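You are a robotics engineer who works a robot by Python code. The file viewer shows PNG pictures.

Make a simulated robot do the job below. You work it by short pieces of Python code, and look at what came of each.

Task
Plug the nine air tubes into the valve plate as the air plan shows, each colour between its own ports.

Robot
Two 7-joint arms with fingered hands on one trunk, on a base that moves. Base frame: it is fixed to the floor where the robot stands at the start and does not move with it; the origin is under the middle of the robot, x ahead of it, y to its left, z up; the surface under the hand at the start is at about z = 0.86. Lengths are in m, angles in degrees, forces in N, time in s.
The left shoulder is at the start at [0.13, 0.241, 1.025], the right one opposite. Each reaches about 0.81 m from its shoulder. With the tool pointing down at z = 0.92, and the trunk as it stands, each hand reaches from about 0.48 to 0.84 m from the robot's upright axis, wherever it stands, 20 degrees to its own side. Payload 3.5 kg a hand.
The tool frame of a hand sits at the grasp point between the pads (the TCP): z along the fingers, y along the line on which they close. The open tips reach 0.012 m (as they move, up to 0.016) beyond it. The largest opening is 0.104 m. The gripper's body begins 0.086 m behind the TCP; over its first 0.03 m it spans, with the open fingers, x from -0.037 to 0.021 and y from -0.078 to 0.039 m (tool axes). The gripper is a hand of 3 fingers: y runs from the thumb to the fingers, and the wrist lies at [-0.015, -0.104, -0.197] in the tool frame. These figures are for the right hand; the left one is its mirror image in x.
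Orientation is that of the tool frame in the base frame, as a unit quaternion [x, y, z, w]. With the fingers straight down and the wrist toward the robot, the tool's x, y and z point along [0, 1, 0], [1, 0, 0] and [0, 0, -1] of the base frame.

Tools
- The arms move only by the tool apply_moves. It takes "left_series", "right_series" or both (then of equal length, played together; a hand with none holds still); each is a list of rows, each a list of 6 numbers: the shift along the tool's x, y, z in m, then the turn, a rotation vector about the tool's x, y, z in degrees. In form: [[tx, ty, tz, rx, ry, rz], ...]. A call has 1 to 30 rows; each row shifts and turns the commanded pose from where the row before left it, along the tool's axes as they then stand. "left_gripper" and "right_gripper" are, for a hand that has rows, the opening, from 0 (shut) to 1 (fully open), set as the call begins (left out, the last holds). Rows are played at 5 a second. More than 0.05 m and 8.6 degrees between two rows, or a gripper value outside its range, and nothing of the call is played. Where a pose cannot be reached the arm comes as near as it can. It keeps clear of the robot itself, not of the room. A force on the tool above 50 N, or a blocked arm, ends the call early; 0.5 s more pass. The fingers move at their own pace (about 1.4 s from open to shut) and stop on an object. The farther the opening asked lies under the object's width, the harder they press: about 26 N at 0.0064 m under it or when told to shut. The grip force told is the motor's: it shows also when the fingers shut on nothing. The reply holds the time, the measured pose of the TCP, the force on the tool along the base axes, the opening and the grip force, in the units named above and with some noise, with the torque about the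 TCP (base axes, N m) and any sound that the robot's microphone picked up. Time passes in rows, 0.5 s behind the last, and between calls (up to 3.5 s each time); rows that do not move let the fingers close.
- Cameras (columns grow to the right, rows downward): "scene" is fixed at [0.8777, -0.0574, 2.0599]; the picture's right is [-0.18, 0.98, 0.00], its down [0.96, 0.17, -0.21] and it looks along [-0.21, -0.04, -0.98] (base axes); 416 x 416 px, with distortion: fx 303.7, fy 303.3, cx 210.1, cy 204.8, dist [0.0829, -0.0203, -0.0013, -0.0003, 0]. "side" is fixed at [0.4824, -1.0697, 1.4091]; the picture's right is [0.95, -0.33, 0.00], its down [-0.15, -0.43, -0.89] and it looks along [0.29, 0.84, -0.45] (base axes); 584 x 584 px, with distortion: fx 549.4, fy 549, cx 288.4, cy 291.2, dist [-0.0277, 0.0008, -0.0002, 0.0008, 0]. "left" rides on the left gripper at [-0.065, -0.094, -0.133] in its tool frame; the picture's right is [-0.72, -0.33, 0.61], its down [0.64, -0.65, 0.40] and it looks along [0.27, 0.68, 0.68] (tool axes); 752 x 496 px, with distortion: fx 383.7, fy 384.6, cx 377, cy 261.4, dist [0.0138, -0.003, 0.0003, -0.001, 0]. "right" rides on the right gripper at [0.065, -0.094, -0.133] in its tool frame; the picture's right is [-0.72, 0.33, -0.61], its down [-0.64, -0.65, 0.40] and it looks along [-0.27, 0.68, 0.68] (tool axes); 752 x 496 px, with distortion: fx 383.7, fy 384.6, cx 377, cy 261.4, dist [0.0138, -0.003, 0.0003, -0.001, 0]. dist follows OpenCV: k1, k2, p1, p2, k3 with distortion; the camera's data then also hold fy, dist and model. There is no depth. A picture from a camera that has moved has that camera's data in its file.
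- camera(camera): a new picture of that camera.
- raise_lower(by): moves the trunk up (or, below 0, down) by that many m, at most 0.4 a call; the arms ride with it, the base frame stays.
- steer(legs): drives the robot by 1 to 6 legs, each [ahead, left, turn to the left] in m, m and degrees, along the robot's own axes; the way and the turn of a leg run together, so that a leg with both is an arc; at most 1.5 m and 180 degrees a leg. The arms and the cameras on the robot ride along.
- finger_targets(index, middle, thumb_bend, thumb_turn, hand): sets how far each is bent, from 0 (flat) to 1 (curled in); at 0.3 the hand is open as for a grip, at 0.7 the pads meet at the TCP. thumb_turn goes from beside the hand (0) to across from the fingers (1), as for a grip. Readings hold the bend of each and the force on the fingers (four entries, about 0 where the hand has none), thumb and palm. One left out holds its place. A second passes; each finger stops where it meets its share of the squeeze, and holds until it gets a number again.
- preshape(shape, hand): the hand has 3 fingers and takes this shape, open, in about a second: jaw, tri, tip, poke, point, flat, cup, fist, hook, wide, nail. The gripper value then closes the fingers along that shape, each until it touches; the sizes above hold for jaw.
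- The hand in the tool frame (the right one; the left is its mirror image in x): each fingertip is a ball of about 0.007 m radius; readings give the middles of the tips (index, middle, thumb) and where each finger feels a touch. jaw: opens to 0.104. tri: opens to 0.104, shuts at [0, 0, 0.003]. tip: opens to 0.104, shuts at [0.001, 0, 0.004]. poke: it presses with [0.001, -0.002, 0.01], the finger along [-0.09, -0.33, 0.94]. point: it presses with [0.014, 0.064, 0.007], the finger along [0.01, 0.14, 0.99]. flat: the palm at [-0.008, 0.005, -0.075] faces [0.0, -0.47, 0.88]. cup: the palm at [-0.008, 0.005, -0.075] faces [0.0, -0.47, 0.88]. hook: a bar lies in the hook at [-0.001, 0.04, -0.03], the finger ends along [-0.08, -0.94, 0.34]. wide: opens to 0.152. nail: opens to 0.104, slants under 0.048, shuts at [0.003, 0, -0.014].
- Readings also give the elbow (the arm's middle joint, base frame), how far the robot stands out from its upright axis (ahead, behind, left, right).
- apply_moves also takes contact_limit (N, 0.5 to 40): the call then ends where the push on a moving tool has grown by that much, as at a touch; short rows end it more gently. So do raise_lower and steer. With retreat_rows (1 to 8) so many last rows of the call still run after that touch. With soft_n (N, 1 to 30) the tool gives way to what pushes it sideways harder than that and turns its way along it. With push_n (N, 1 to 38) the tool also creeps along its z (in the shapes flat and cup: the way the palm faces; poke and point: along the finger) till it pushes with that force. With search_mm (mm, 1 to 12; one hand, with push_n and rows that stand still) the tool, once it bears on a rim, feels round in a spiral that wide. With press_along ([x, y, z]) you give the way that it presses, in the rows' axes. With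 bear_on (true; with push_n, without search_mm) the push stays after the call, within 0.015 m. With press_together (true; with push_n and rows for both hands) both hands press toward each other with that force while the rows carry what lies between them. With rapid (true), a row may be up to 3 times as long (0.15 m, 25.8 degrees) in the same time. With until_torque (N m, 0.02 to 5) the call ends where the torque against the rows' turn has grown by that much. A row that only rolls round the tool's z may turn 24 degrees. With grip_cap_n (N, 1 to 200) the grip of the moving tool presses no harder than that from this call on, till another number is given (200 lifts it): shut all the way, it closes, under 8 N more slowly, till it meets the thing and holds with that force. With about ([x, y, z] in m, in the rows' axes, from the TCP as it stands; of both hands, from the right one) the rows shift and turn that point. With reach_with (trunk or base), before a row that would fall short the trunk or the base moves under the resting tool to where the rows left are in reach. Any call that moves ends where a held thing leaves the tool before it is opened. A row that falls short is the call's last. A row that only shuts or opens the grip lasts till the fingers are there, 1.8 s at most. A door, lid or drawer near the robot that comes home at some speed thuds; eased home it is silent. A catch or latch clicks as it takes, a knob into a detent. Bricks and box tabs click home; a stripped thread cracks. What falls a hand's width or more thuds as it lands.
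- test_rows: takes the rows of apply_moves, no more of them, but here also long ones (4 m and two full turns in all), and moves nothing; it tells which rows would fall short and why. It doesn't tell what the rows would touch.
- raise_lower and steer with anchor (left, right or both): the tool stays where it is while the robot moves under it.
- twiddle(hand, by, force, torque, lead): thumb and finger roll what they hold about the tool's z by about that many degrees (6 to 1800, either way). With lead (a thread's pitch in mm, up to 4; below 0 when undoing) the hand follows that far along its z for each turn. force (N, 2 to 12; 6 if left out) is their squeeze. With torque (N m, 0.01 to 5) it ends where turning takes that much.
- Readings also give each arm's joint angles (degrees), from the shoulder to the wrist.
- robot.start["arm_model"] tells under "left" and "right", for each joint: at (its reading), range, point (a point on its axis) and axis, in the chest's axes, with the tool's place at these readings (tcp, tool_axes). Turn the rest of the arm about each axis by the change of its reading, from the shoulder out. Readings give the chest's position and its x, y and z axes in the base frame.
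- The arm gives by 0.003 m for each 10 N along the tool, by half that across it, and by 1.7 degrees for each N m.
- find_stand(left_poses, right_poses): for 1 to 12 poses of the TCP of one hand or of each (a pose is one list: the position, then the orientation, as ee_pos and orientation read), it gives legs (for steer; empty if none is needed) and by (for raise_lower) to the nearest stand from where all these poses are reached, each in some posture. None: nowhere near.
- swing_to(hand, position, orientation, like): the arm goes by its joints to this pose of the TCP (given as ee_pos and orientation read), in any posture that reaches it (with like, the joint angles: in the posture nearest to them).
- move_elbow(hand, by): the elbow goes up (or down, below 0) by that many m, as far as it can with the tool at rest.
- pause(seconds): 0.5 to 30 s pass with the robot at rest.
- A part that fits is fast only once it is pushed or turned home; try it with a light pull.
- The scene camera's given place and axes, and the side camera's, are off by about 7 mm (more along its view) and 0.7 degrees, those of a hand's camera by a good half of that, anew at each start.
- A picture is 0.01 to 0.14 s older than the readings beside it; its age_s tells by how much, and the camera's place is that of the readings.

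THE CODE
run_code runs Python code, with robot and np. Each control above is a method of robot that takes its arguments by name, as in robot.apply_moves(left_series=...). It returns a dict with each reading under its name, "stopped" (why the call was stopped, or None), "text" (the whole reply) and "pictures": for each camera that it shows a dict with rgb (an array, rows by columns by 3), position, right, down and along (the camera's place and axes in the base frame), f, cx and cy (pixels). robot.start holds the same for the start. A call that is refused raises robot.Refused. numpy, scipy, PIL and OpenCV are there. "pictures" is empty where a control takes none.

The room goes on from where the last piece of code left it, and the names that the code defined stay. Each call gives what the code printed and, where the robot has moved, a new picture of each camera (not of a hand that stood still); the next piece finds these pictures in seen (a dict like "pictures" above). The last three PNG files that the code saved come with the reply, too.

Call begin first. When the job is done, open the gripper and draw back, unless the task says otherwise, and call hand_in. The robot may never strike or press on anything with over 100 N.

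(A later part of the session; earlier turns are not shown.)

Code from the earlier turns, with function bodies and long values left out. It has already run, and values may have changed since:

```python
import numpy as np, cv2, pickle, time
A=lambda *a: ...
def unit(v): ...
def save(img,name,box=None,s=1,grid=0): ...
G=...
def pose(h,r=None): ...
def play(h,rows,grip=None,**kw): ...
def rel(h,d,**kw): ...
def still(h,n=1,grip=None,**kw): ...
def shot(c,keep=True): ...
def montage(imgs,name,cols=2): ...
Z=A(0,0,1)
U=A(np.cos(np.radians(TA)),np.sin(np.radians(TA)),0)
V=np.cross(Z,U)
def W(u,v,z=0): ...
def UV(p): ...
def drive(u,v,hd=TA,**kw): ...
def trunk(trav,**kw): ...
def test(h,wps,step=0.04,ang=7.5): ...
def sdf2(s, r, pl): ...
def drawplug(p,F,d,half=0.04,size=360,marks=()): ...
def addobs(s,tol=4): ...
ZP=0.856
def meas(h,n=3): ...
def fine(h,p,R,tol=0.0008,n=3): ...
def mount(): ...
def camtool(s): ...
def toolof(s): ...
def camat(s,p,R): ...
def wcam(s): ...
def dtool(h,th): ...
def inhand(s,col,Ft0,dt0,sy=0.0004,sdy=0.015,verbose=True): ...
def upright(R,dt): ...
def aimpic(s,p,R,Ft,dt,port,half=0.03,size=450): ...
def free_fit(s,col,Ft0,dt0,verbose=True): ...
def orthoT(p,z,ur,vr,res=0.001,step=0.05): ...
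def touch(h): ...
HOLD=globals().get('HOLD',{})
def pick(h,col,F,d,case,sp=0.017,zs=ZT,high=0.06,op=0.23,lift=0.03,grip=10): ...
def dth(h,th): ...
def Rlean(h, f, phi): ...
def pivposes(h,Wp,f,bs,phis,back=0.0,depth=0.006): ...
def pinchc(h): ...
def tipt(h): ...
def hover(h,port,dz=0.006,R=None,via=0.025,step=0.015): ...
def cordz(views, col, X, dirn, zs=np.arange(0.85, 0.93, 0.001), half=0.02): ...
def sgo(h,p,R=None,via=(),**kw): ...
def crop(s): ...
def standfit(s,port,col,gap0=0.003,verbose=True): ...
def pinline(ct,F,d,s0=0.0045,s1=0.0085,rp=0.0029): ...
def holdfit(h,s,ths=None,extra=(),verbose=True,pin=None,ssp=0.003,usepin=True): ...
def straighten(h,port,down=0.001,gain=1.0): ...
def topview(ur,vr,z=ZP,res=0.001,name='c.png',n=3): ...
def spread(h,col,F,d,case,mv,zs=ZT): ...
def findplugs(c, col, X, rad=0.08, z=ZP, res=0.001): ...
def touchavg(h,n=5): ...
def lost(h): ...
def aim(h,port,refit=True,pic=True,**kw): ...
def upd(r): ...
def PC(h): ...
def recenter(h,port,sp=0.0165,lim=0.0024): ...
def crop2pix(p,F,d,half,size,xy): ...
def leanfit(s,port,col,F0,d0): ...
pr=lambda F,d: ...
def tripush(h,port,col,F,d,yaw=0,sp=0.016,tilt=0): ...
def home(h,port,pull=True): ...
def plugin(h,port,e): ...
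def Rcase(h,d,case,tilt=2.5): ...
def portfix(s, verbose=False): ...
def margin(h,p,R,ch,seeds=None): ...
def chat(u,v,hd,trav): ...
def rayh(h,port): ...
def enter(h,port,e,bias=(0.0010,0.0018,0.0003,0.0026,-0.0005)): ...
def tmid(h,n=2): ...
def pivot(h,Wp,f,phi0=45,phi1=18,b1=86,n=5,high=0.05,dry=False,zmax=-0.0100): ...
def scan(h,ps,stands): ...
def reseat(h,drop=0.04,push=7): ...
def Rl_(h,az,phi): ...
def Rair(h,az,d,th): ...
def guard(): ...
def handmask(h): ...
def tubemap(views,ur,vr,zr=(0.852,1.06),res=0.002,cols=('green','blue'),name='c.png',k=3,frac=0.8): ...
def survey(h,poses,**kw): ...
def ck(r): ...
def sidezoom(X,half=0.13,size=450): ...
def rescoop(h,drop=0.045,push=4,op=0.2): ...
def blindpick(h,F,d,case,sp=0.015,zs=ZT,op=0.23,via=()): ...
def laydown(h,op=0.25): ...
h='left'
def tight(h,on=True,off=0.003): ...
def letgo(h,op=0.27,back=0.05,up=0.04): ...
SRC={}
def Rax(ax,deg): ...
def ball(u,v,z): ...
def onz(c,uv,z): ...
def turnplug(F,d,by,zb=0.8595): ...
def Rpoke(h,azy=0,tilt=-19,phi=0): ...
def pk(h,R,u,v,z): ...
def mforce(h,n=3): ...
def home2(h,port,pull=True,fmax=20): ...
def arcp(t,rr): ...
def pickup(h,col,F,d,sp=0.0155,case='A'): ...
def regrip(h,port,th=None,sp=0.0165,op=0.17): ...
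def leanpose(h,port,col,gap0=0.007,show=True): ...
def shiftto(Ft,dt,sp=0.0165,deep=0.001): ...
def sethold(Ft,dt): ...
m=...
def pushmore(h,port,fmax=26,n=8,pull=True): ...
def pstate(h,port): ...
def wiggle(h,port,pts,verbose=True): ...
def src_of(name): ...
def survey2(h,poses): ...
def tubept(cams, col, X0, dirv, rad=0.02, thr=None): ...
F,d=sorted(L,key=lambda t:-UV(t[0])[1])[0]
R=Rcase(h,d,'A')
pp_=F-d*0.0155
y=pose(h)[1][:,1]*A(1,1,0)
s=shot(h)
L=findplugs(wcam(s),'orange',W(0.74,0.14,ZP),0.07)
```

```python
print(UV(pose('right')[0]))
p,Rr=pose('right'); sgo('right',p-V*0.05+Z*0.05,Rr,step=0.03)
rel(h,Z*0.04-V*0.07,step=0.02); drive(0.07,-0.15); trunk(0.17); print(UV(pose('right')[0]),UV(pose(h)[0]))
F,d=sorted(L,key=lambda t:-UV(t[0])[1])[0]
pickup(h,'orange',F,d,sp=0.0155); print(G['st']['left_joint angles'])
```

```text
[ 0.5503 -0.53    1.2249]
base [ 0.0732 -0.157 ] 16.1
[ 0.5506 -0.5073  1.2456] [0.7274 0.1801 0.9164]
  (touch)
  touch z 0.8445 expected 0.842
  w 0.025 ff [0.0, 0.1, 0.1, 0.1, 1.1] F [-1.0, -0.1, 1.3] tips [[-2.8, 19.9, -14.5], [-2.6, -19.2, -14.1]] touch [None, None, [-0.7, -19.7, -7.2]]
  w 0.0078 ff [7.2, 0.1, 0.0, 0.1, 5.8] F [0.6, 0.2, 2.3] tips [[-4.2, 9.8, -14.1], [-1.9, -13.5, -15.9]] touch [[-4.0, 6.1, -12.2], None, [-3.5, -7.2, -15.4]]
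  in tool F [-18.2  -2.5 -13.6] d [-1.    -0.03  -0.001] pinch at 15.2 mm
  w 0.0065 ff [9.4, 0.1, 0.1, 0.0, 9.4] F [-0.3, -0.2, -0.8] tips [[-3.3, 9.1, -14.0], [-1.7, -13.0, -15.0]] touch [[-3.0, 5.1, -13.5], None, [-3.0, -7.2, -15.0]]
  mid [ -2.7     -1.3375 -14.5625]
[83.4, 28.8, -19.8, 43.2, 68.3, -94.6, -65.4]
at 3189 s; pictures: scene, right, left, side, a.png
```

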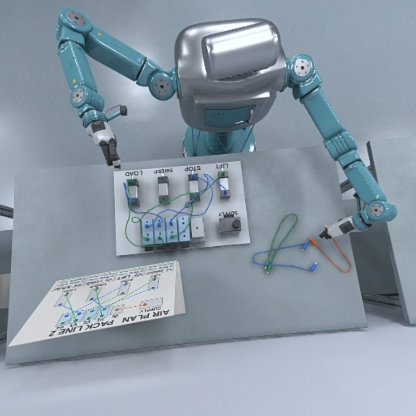

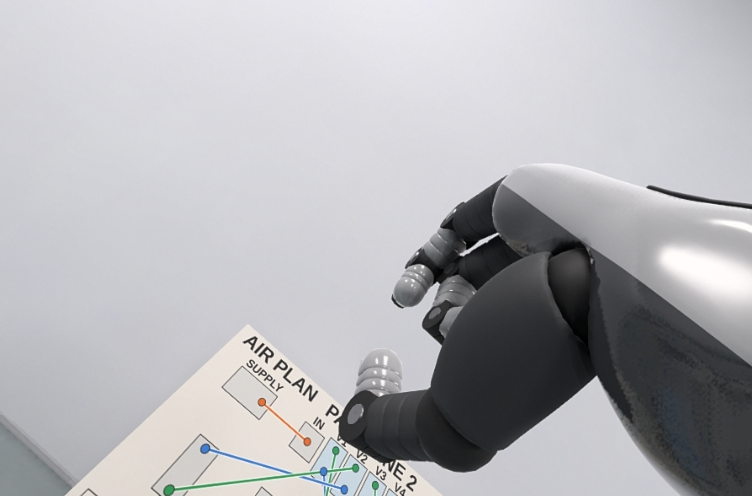

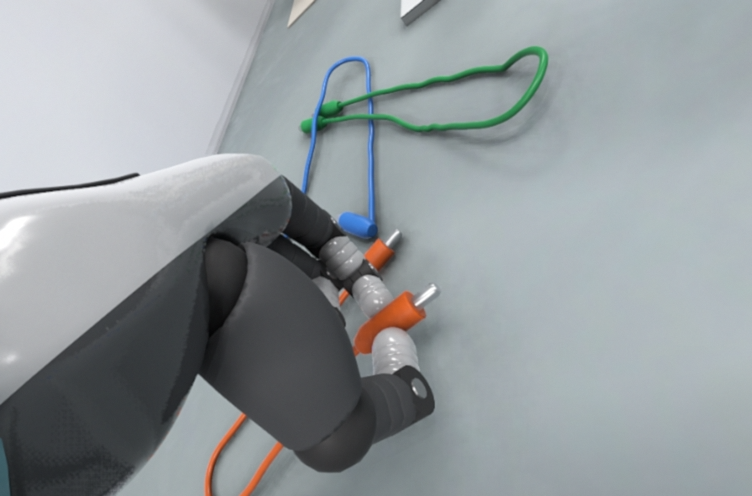

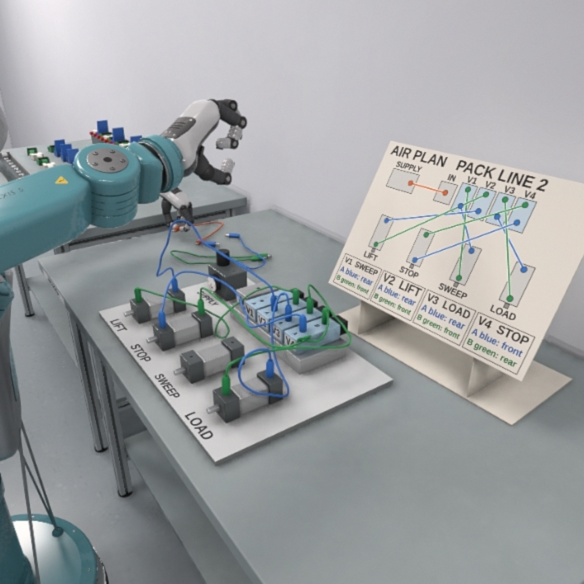

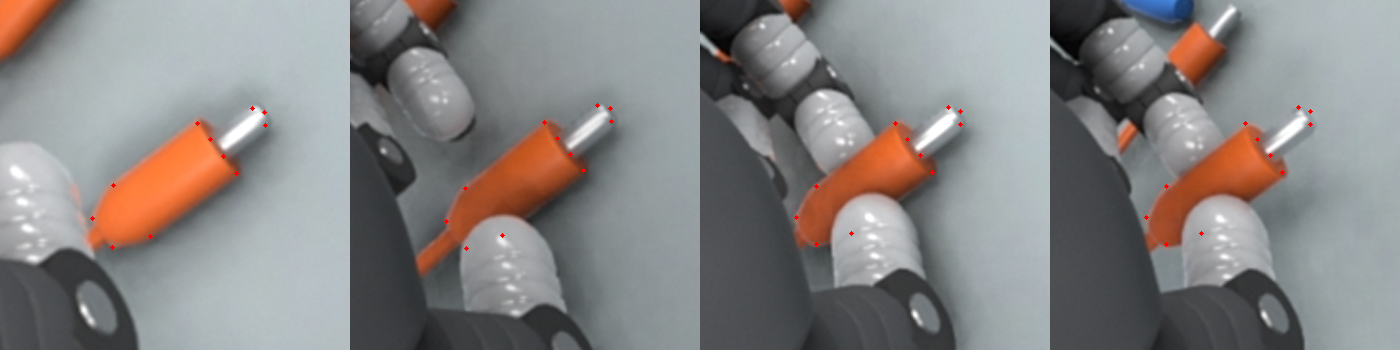

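```python
R=pose(h)[1]
sgo(h,W(0.72,0.17,1.02),R,step=0.015); trunk(0.29); sgo(h,W(0.66,0.15,1.25),Rl_(h,-130,0),step=0.015,ang=5); upd(robot.pause(seconds=2)); touch(h); print(G['st']['left_joint angles'])
sidezoom(W(0.68,0.13,1.02),0.28,600)
```

```text
off target left 0.004 0.5
  w 0.0066 ff [9.4, 0.0, 0.1, 0.0, 9.4] F [-0.2, -0.8, -1.0] tips [[-3.3, 9.1, -14.0], [-1.7, -13.0, -15.0]] touch [[-3.5, 4.8, -14.3], None, [-2.1, -8.0, -15.2]]
[113.9, 29.5, -33.8, 50.3, 70.1, -110.5, -21.1]
at 3199 s; pictures: scene, right, left, side
```

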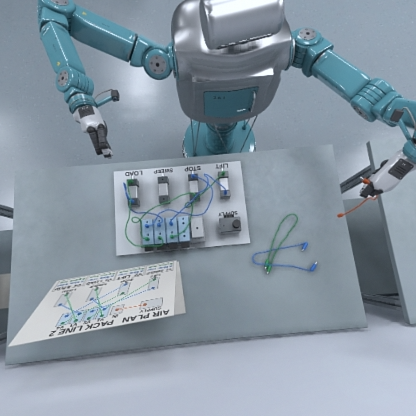

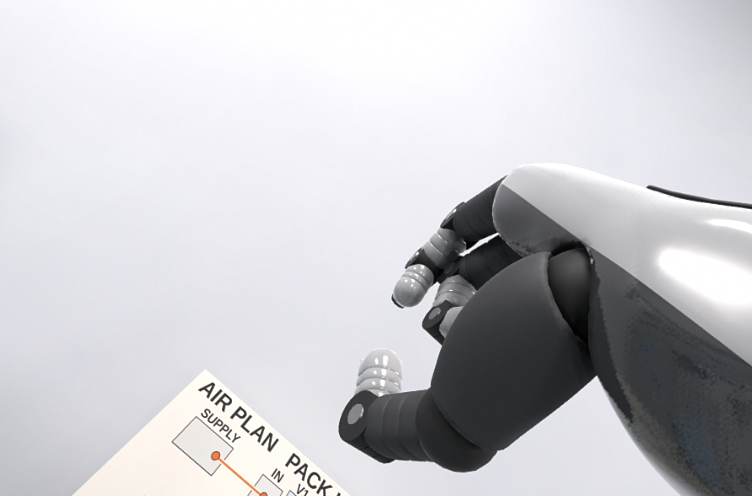

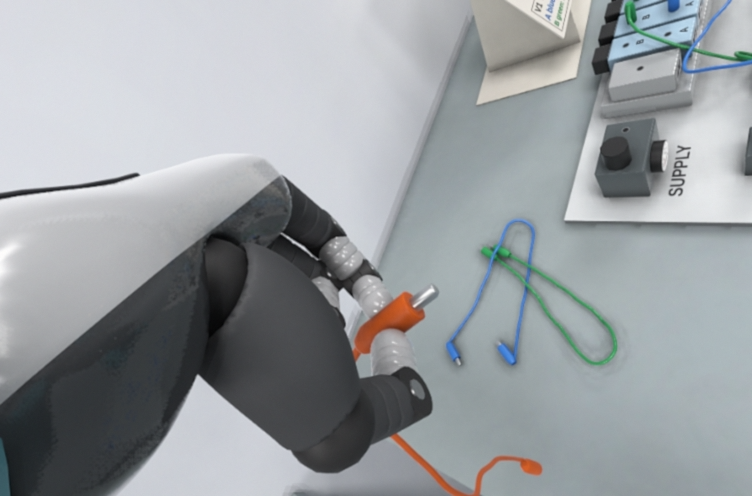

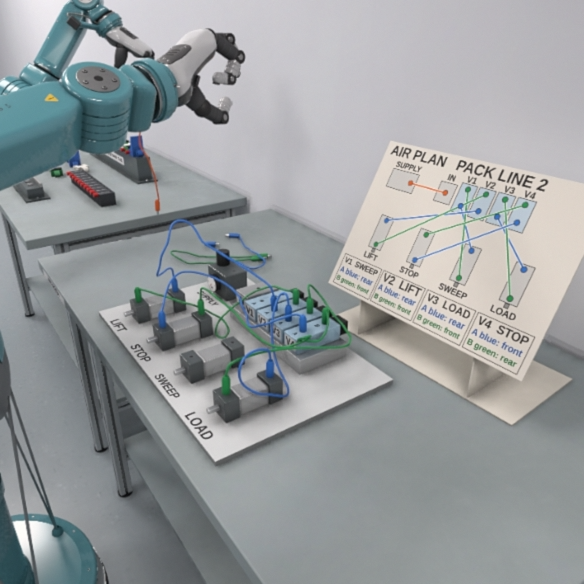

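```python
sgo(h,W(0.56,0.20,1.25),Rl_(h,-110,0),step=0.015,ang=5)
drive(0.05,-0.40); print(UV(pose(h)[0]))
sgo(h,W(0.52,0.0,1.22),Rl_(h,-95,0),step=0.012,ang=5); upd(robot.pause(seconds=3))
sgo(h,W(0.525,-0.01,1.16),Rl_(h,-95,0),step=0.008); sgo(h,W(0.58,-0.09,1.08),Rl_(h,-92,0),step=0.008); sgo(h,W(0.64,-0.17,1.02),Rl_(h,-90,0),step=0.008,contact_limit=3)
touch(h); topview((0.42,0.80),(-0.45,0.12),z=0.87,res=0.0008)
Wp=W(0.70,-0.2965,0.9207)
try: pivot(h,Wp,-V,dry=True); print('ok')
except Exception as e: print(e)
```

```text
base [ 0.0504 -0.3906] 16.0
[ 0.5359 -0.0407  1.2488]
  w 0.0063 ff [9.9, 0.0, 0.1, 0.0, 10.0] F [0.4, 0.2, -0.8] tips [[-3.1, 9.1, -14.4], [-3.1, -13.3, -15.3]] touch [[-3.7, 5.1, -14.0], None, [-3.0, -8.6, -14.9]]
ok
at 3224 s; pictures: scene, right, left, side, c.png
```

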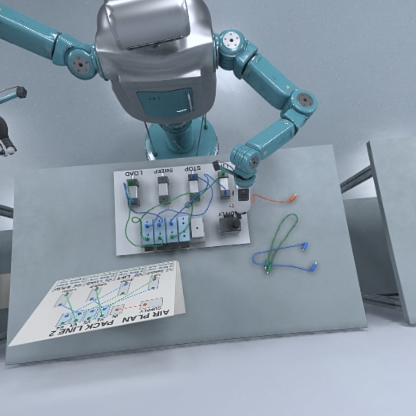

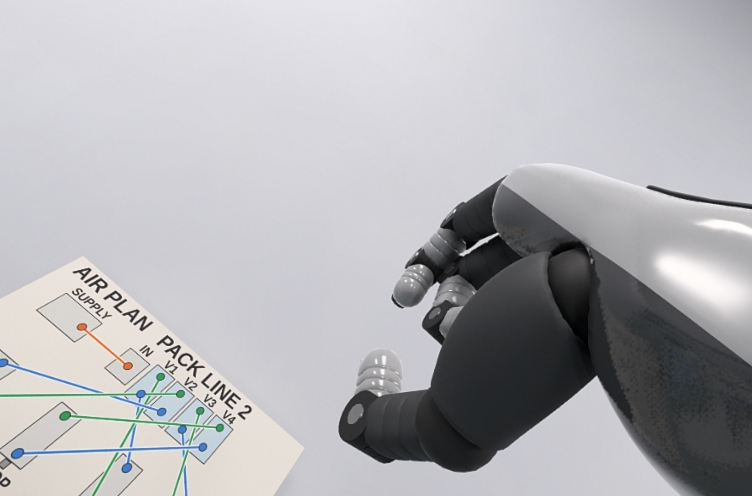

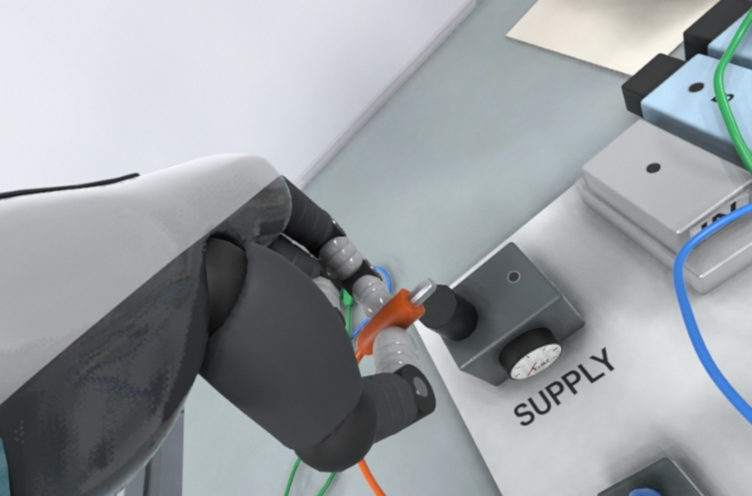

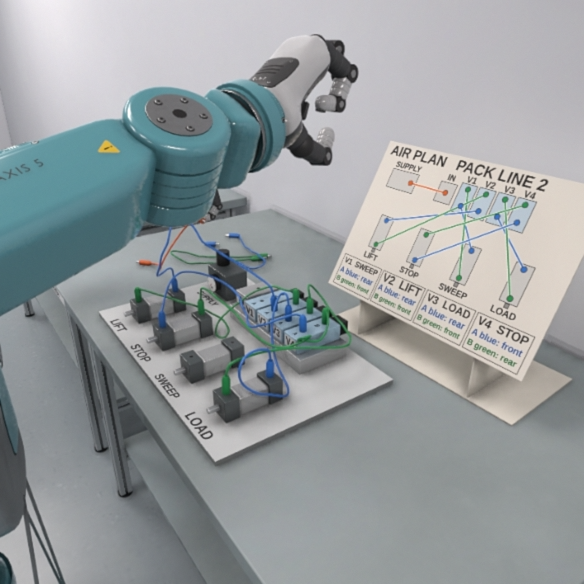

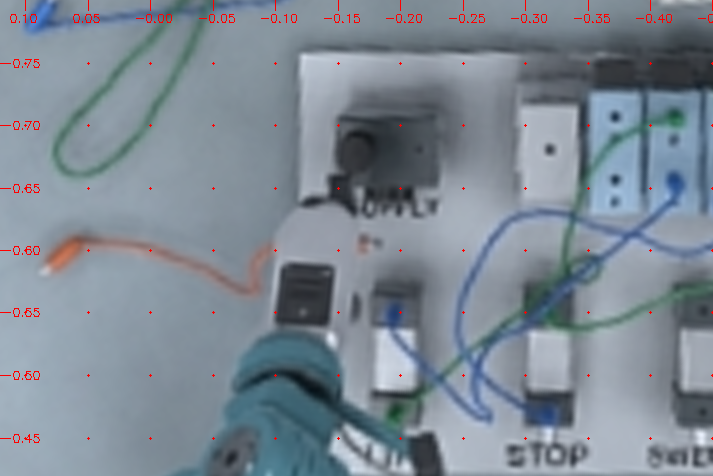

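```python
s=shot(h); F,d=holdfit(h,s,ths=[-10,0,10],usepin=False)
sgo(h,W(0.70,-0.25,1.0),Rl_(h,-90,8),step=0.01,contact_limit=3)
pivot(h,Wp,-V); touch(h)
```

```text
hold d [-0.99  0.   -0.13] th -7.4 sp 15.1 off [-0.2 -0.2  1.6] tip [-30.1  -2.2 -16.4] score 109 
  pivot -7:x2.5,z-14.8,g9 8:x2.7,z-14.8,g9 23:x2.6,z-14.1,g9 38:x2.6,z-12.6,g8 53:x2.7,z-11.0,g9 68:x1.7,z-10.1,g9 free z-11.1
  hold d [-0.54 -0.02  0.84] th 57.2 sp 15.1 off [ 2.1 -0.6  1.3] tip [-15.6  -3.3   9.6] score 134 pin 8.5/-0.30*
  w 0.0055 ff [8.6, 0.0, 0.1, 0.1, 8.7] F [-0.3, 0.6, -0.2] tips [[-4.1, 9.8, -13.6], [-2.3, -13.1, -15.3]] touch [[-3.1, 3.6, -10.0], None, [-2.5, -8.1, -12.5]]
at 3247 s; pictures: scene, left, side, b.png
```

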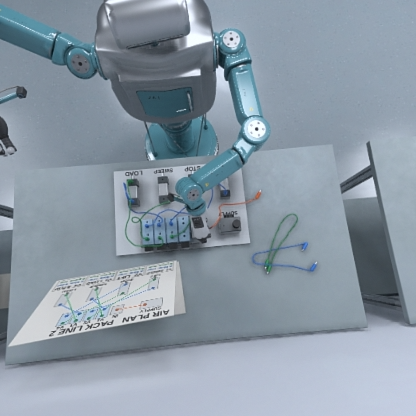

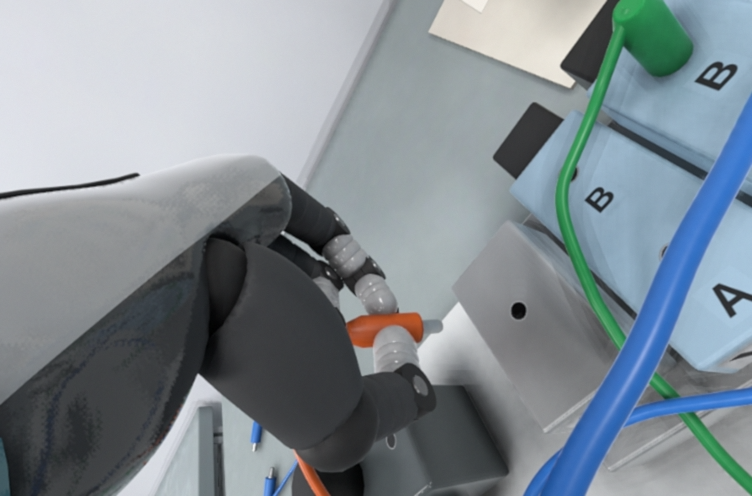

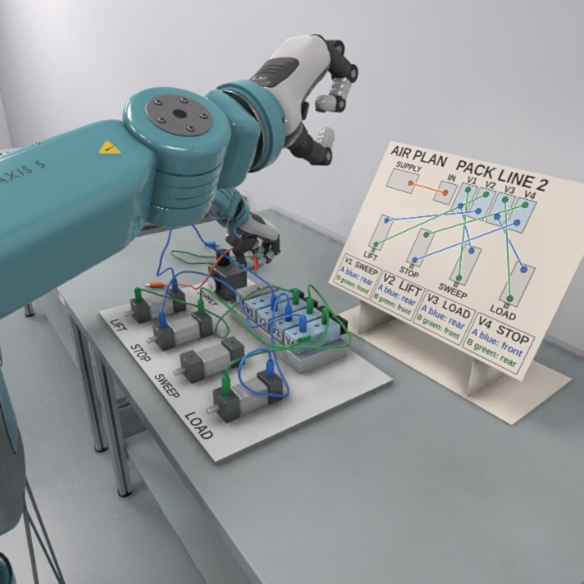

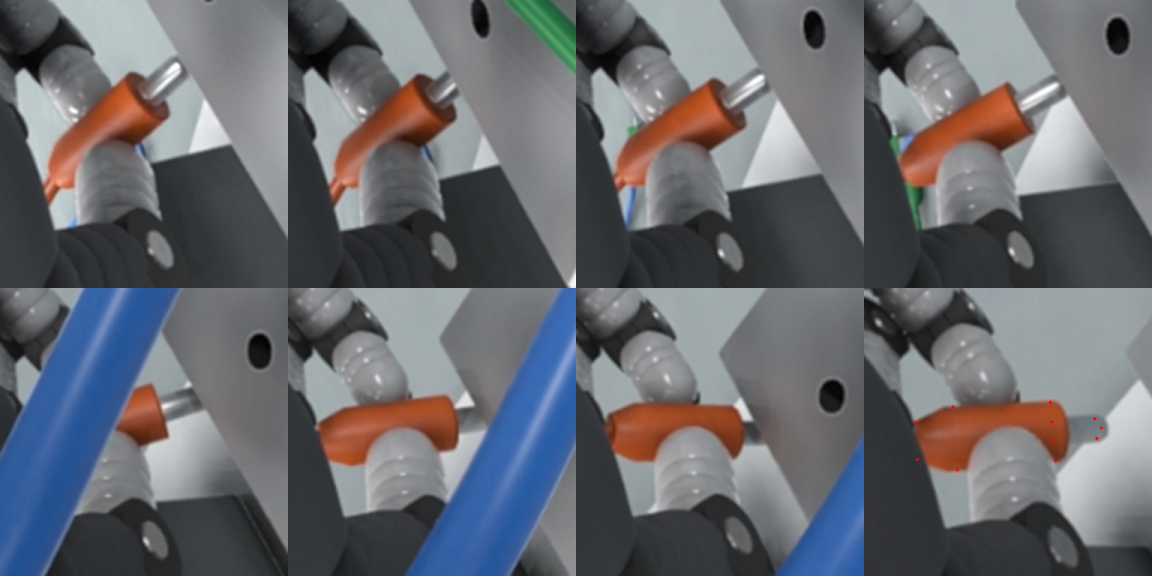

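```python
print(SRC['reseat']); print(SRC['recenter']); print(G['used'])
H=HOLD[h]; R=upright(Rl_(h,-90,33),H['d'])
rel(h,Z*0.02,step=0.008); hover(h,'SUP',dz=0.006,via=0.03,R=R,step=0.008); touch(h)
e=aim(h,'SUP')
```

```text
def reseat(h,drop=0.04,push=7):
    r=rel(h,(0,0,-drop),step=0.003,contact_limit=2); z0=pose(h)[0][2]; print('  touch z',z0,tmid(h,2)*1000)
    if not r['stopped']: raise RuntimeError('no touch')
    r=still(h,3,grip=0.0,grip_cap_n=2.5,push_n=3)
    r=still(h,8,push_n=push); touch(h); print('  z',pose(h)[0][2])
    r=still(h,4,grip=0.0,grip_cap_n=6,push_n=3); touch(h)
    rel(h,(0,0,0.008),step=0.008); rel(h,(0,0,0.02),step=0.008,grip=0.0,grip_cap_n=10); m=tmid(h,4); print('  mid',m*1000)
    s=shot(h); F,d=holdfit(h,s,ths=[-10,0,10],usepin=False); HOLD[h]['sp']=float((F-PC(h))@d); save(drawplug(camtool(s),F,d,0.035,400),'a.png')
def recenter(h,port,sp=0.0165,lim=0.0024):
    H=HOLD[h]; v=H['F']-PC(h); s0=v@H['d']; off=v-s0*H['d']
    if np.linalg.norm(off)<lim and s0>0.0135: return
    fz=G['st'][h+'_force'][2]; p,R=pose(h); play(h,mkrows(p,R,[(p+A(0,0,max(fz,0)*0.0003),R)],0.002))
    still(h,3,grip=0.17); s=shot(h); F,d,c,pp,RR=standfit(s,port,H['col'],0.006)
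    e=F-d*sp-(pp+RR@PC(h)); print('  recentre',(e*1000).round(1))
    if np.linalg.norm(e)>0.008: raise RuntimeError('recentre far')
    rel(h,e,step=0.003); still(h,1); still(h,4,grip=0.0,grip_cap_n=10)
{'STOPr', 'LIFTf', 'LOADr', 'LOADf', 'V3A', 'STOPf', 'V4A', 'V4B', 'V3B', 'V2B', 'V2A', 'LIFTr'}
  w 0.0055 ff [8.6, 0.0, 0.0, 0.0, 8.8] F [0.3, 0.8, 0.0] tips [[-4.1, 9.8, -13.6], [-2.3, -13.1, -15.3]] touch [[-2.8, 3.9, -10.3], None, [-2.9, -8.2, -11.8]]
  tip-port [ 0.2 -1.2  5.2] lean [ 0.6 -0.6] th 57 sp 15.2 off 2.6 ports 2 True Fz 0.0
at 3251 s; pictures: scene, left, side, a.png
```

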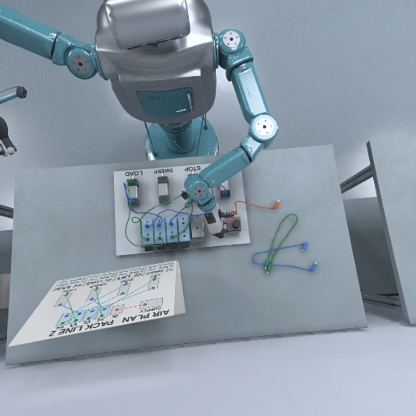

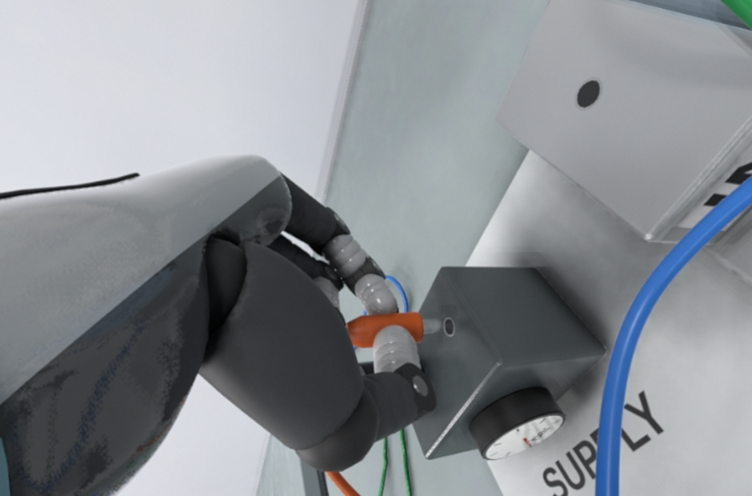

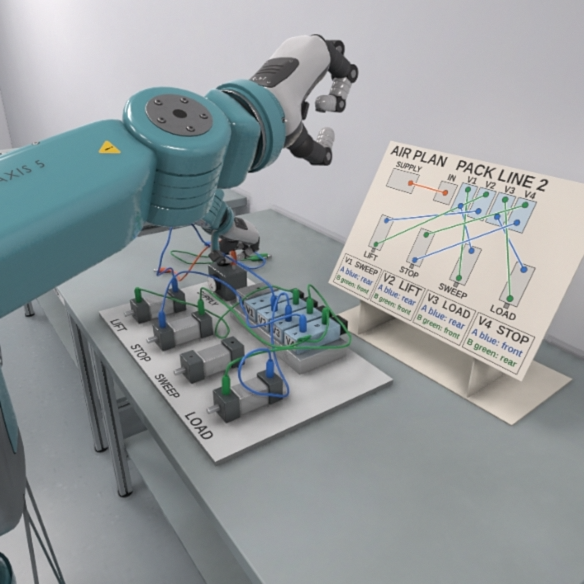

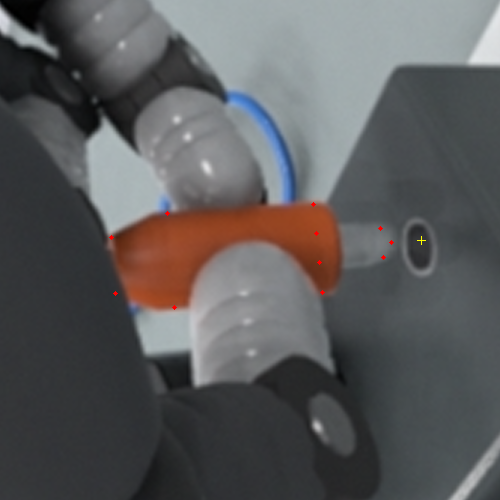

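```python
e=enter(h,'SUP',e); print(G['bias'][-1])
```

```text
tip-port [-0.1 -0.5  3.6] lean [-0.5 -2.2] th 55 sp 15.1 off 2.7 ports 2 True Fz 0.8
  tip-port [1. 1. 3.] lean [-0.  -1.7] th 56 sp 15.1 off 3.2 ports 2 True Fz -0.1
  tip-port [ 0.7  0.3 -3.8] lean [-0.4 -2.8] th 55 sp 14.9 off 3.2 ports 1 False Fz 2.4
  tip-port [ 1.4  0.6 -6. ] lean [ 0.1 -1.9] th 56 sp 14.7 off 3.1 ports 1 False Fz 3.1
  w 0.0054 ff [10.8, 0.0, 0.0, 0.0, 9.9] F [2.3, 0.4, 3.1] tips [[-4.1, 9.8, -13.6], [-1.8, -13.0, -15.0]] touch [[-1.7, 3.4, -8.8], None, [-1.8, -8.5, -13.1]]
('left', 'SUP', np.float64(0.7), np.float64(-0.3))
at 3258 s; pictures: scene, left, side, a.png
```

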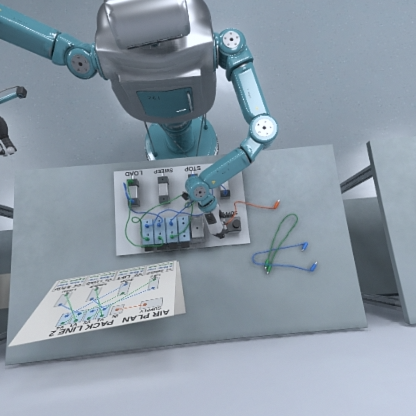

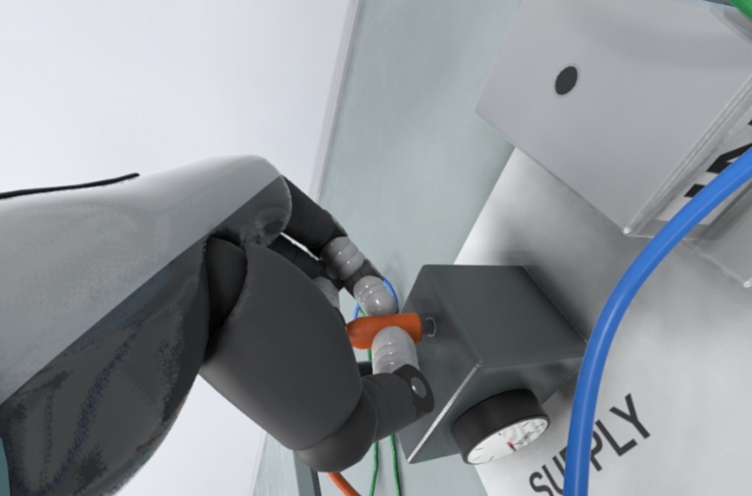

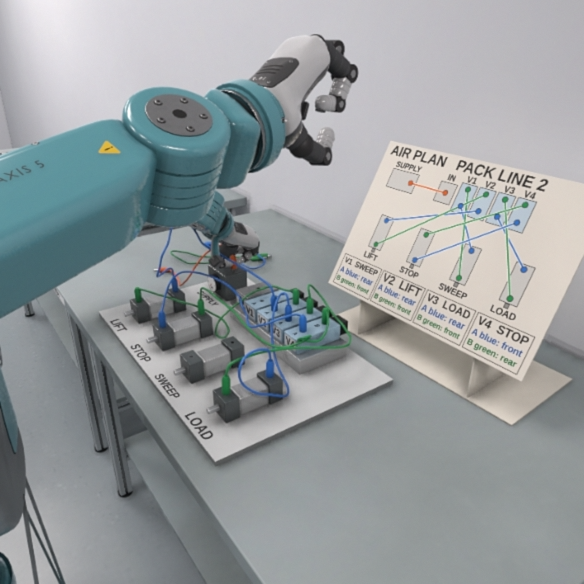

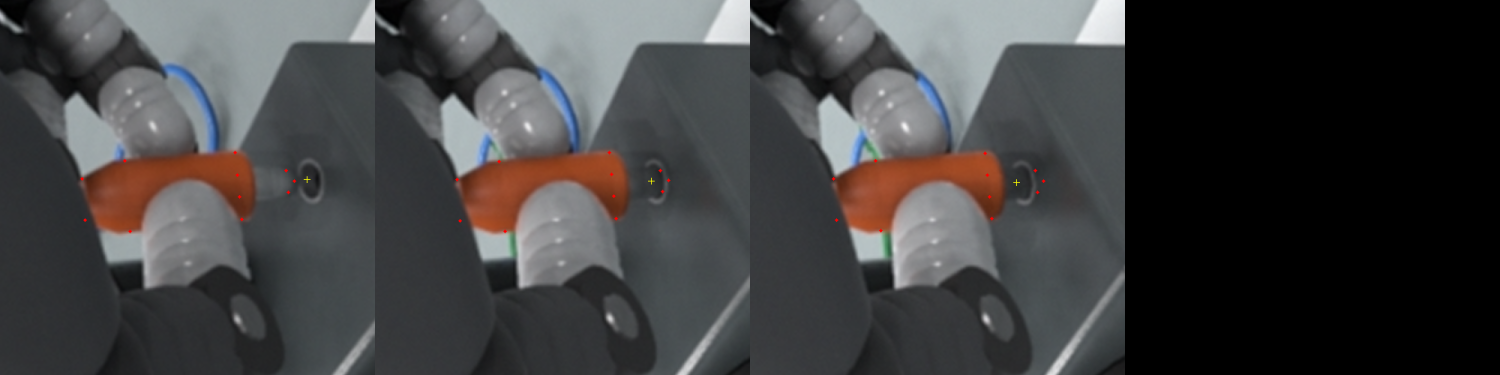

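```python
src='''
def step3(h,dv):
    R=pose(h)[1]; r=play(h,[list(R.T@dv)+[0,0,0]]+[[0]*6]*3); return A(r[h+'_mean force']),'snap' in r['text']
def home3(h,port,cap=200,fmax=20,offmax=0.0052,ymax=0.0052,n=24):
    still(h,3,grip=0.0,grip_cap_n=cap); R=pose(h)[1]; y=unit(R[:,1]*A(1,1,0)); x=np.cross(Z,y); f,snap=mforce(h); ty=tx=0; log=[]
    gap,dw,sp,off=pstate(h,port); sp0=sp
    for i in range(n):
        dv=np.zeros(3)
        if abs(f@x)>2.0 and abs(tx)<0.003: m=np.clip(f@x*0.00015,-0.0005,0.0005); dv+=x*m; tx+=m
        if f[2]>8 and f@y<0.5*f[2] and ty<ymax: dv-=y*0.0008; ty+=0.0008
        else: dv[2]=-0.0013
        f,sn=step3(h,dv); snap|=sn
        if lost(h): print('\\n'.join(log)); raise RuntimeError('lost')
        gap,dw,sp,off=pstate(h,port)
        log.append('Fz %.1f Fy %.1f Fx %.1f gap %.1f lean %s sp %.1f off %.1f g %.0f ty %.1f'%(f[2],f@y,f@x,gap*1000,np.degrees(UV(dw)[:2]).round(0),sp*1000,off*1000,G['st'][h+'_finger forces'][0],ty*1000))
        if snap or f[2]>fmax or sp<0.0095 or off>offmax: break
    print('  '+'\\n  '.join(log[-12:])); save(G['pspic'],'b.png'); G['snapped'][port]=snap
    return snap
def finish(h,port):
    for k in range(3):
        if G['st'][h+'_mean force'][2]>11: break
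        step3(h,-Z*0.0013)
    for k in range(14):
        f=A(G['st'][h+'_mean force']); dv=np.clip(f*0.0002,-0.001,0.001); dv[2]=0.002 if f[2]>2 else 0.001
        f,_=step3(h,dv)
        if f[2]<-2.3: break
    s=shot(h); print('  pull',f,end=''); F,d,c,pp,RR=standfit(s,port,HOLD[h]['col'],0.0); save(drawplug(c,F,d,0.035,400),'a.png')
    step3(h,-Z*0.0012)
'''
exec(src); open('lib36.py','w').write(src)
if home3(h,'SUP'): finish(h,'SUP')
```

```text
>> heard: snap
  Fz 9.2 Fy 1.0 Fx 0.2 gap 5.2 lean [ 1. -2.] sp 13.9 off 3.0 g 25 ty 0.8
  Fz 9.1 Fy 0.7 Fx -0.0 gap 5.2 lean [ 2. -1.] sp 13.9 off 3.0 g 25 ty 1.6
  Fz 8.8 Fy 3.0 Fx -0.8 gap 5.1 lean [ 1. -2.] sp 13.9 off 2.9 g 27 ty 2.4
  Fz 9.6 Fy 3.6 Fx -0.6 gap 5.1 lean [ 2. -2.] sp 13.9 off 2.9 g 27 ty 3.2
  Fz 8.3 Fy 6.2 Fx -0.8 gap 4.7 lean [ 3. -4.] sp 14.0 off 2.9 g 29 ty 4.0
  Fz 11.6 Fy 5.8 Fx 0.1 gap 4.4 lean [ 3. -3.] sp 13.9 off 2.9 g 29 ty 4.0
  Fz 11.3 Fy 7.6 Fx 0.5 gap 4.7 lean [ 4. -3.] sp 13.9 off 2.7 g 30 ty 4.8
  Fz 12.8 Fy 6.7 Fx 0.6 gap 5.1 lean [ 3. -3.] sp 13.8 off 2.7 g 30 ty 4.8
  Fz 14.4 Fy 6.4 Fx -0.2 gap 4.5 lean [ 4. -2.] sp 13.8 off 2.6 g 31 ty 4.8
  Fz 11.4 Fy 7.3 Fx -1.0 gap 1.9 lean [ 5. -3.] sp 12.9 off 1.9 g 30 ty 5.6
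  Fz 11.5 Fy 6.9 Fx -0.8 gap 1.8 lean [ 5. -3.] sp 12.9 off 1.9 g 30 ty 5.6
  Fz 12.5 Fy 6.7 Fx -0.6 gap 0.5 lean [ 4. -4.] sp 12.8 off 1.7 g 30 ty 5.6
  pull [ 1.42 -2.22 -4.77]  standing: gap 0.6 mm xy [-0.3 -0.1] lean [ 4.6 -2. ]
at 3281 s; pictures: scene, left, side, b.png, a.png
```

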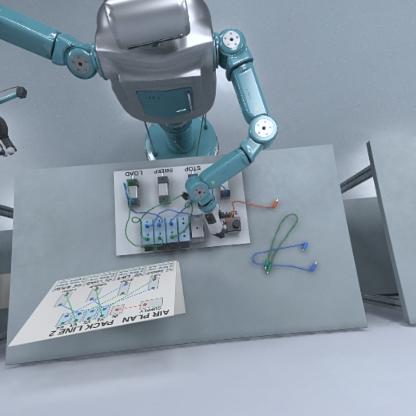

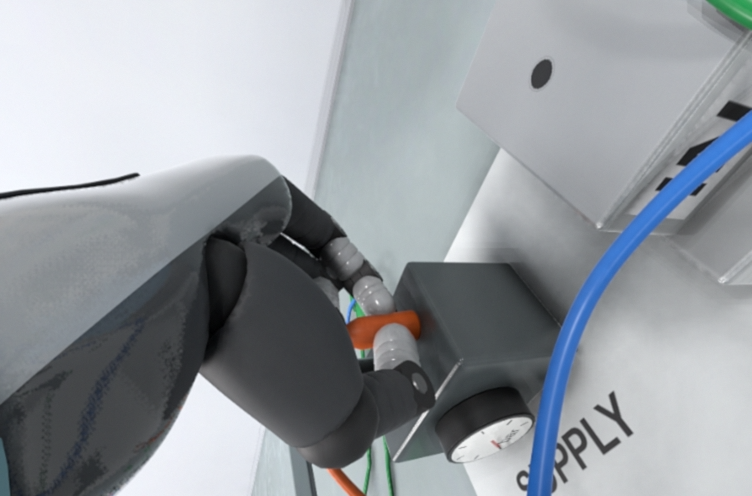

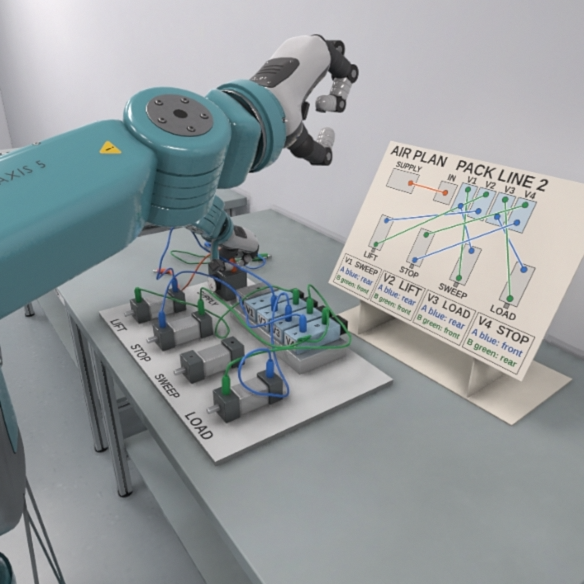

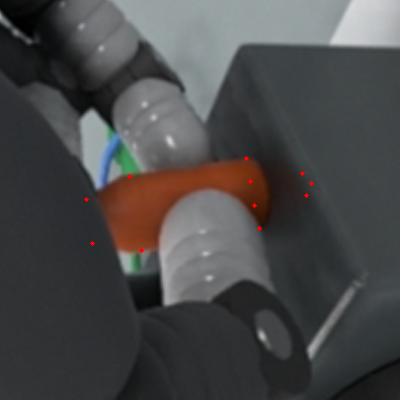

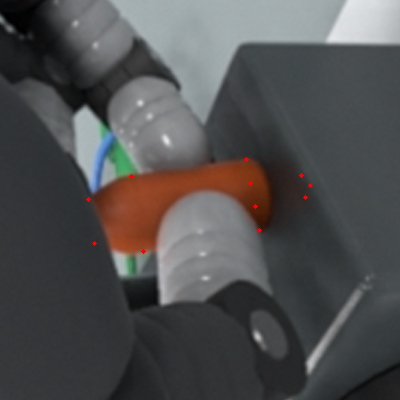

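```python
src='''
def letgo2(h,op=0.22,n=4,dv=None):
    still(h,3,grip=op); ims=[]; f0,_=mforce(h); dv=Z*0.025 if dv is None else dv
    for k in range(n):
        r=rel(h,dv,step=0.005,contact_limit=2.5); f,_=mforce(h); s=shot(h); ims.append(s['rgb']); print('  ',UV(pose(h)[0]).round(3),f.round(1))
        if r['stopped'] or (k>0 and np.linalg.norm(f)>1.8): break
    HOLD.pop(h,None); montage(ims[-4:],'a.png',2)
'''
exec(src); open('lib37.py','w').write(src)
letgo2(h,n=5); topview((0.42,0.80),(-0.50,0.12),z=0.90,res=0.0008)
```

```text
(touch)
   [ 0.689 -0.21   0.929] [ 0.5 -0.6  2.3]
at 3285 s; pictures: scene, left, side, a.png, c.png
```

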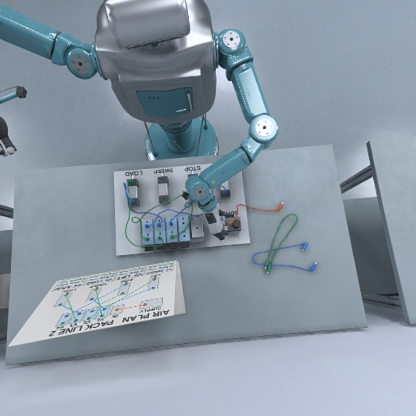

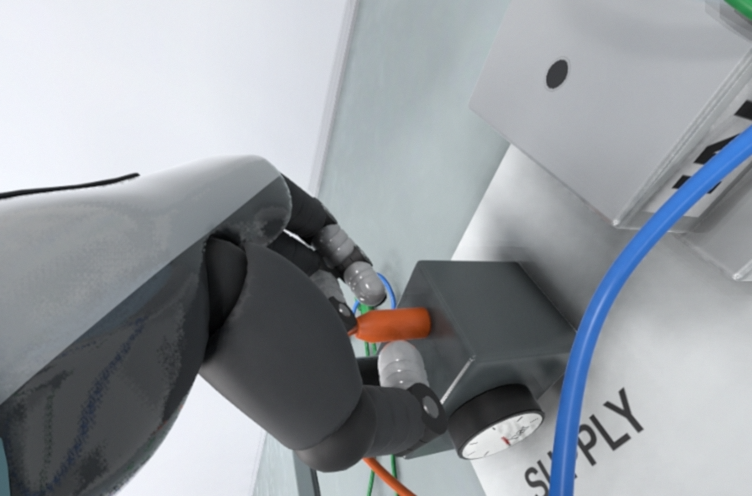

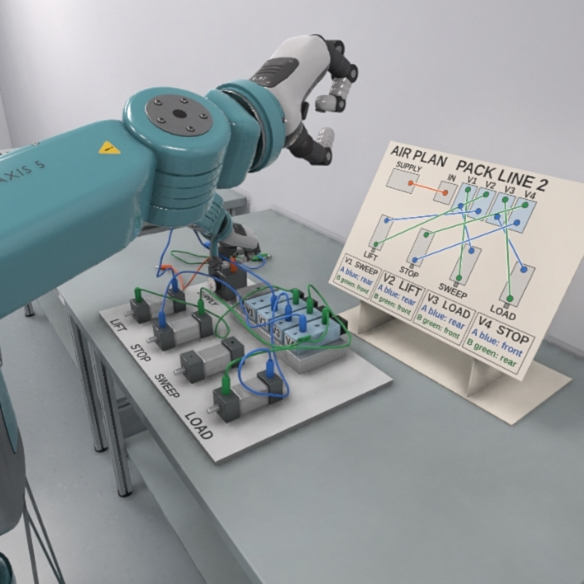

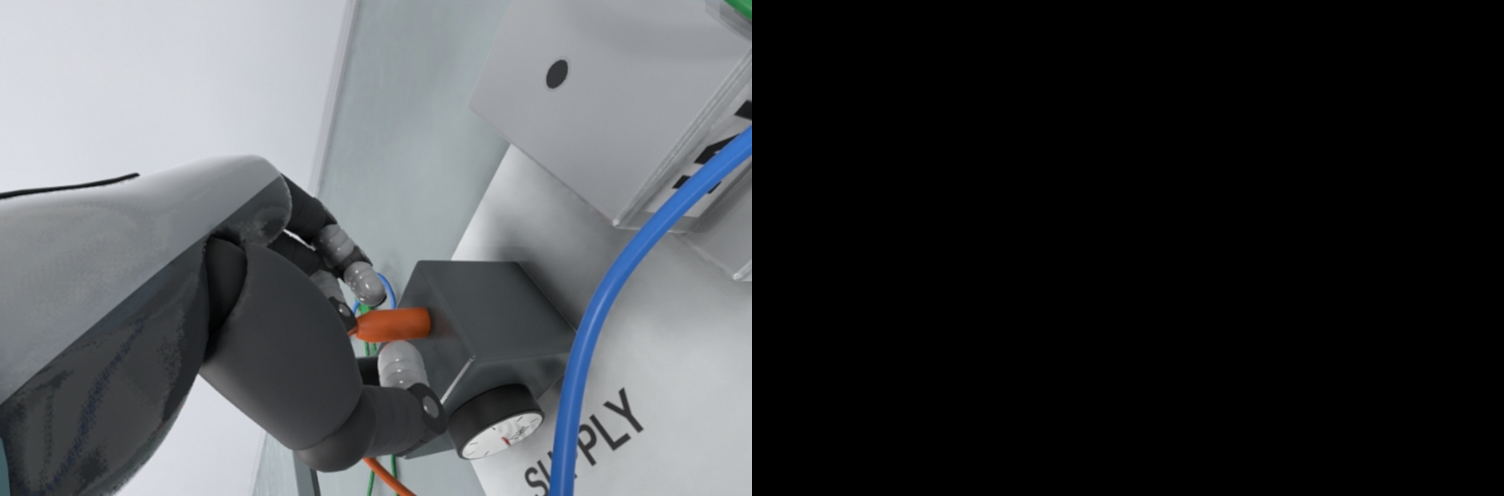

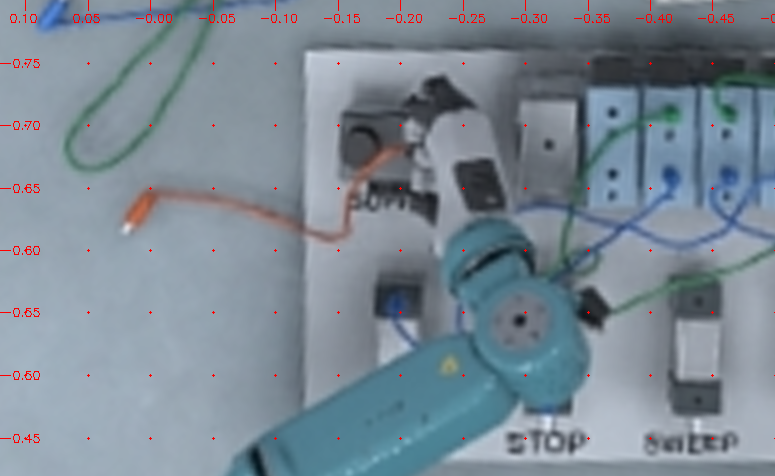

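```python
rel(h,Z*0.006,step=0.003); touch(h)
letgo2(h,n=5); topview((0.42,0.80),(-0.50,0.12),z=0.90,res=0.0008)
```

```text
w 0.0231 ff [0.0, 0.0, 0.0, 0.0, 0.0] F [0.3, -1.5, 0.4] tips [[-1.8, 19.7, -13.2], [-3.1, -19.1, -15.1]] touch None
   [ 0.688 -0.208  0.958] [ 0.1 -0.1 -0.5]
   [ 0.688 -0.21   0.984] [-0.1 -0.1  0.1]
   [ 0.69  -0.21   1.009] [-0.3  0.   0.3]
   [ 0.688 -0.211  1.034] [-0.2 -0.3  0.2]
   [ 0.69  -0.21   1.059] [ 0.4  0.2 -0.1]
at 3299 s; pictures: scene, left, side, a.png, c.png
```

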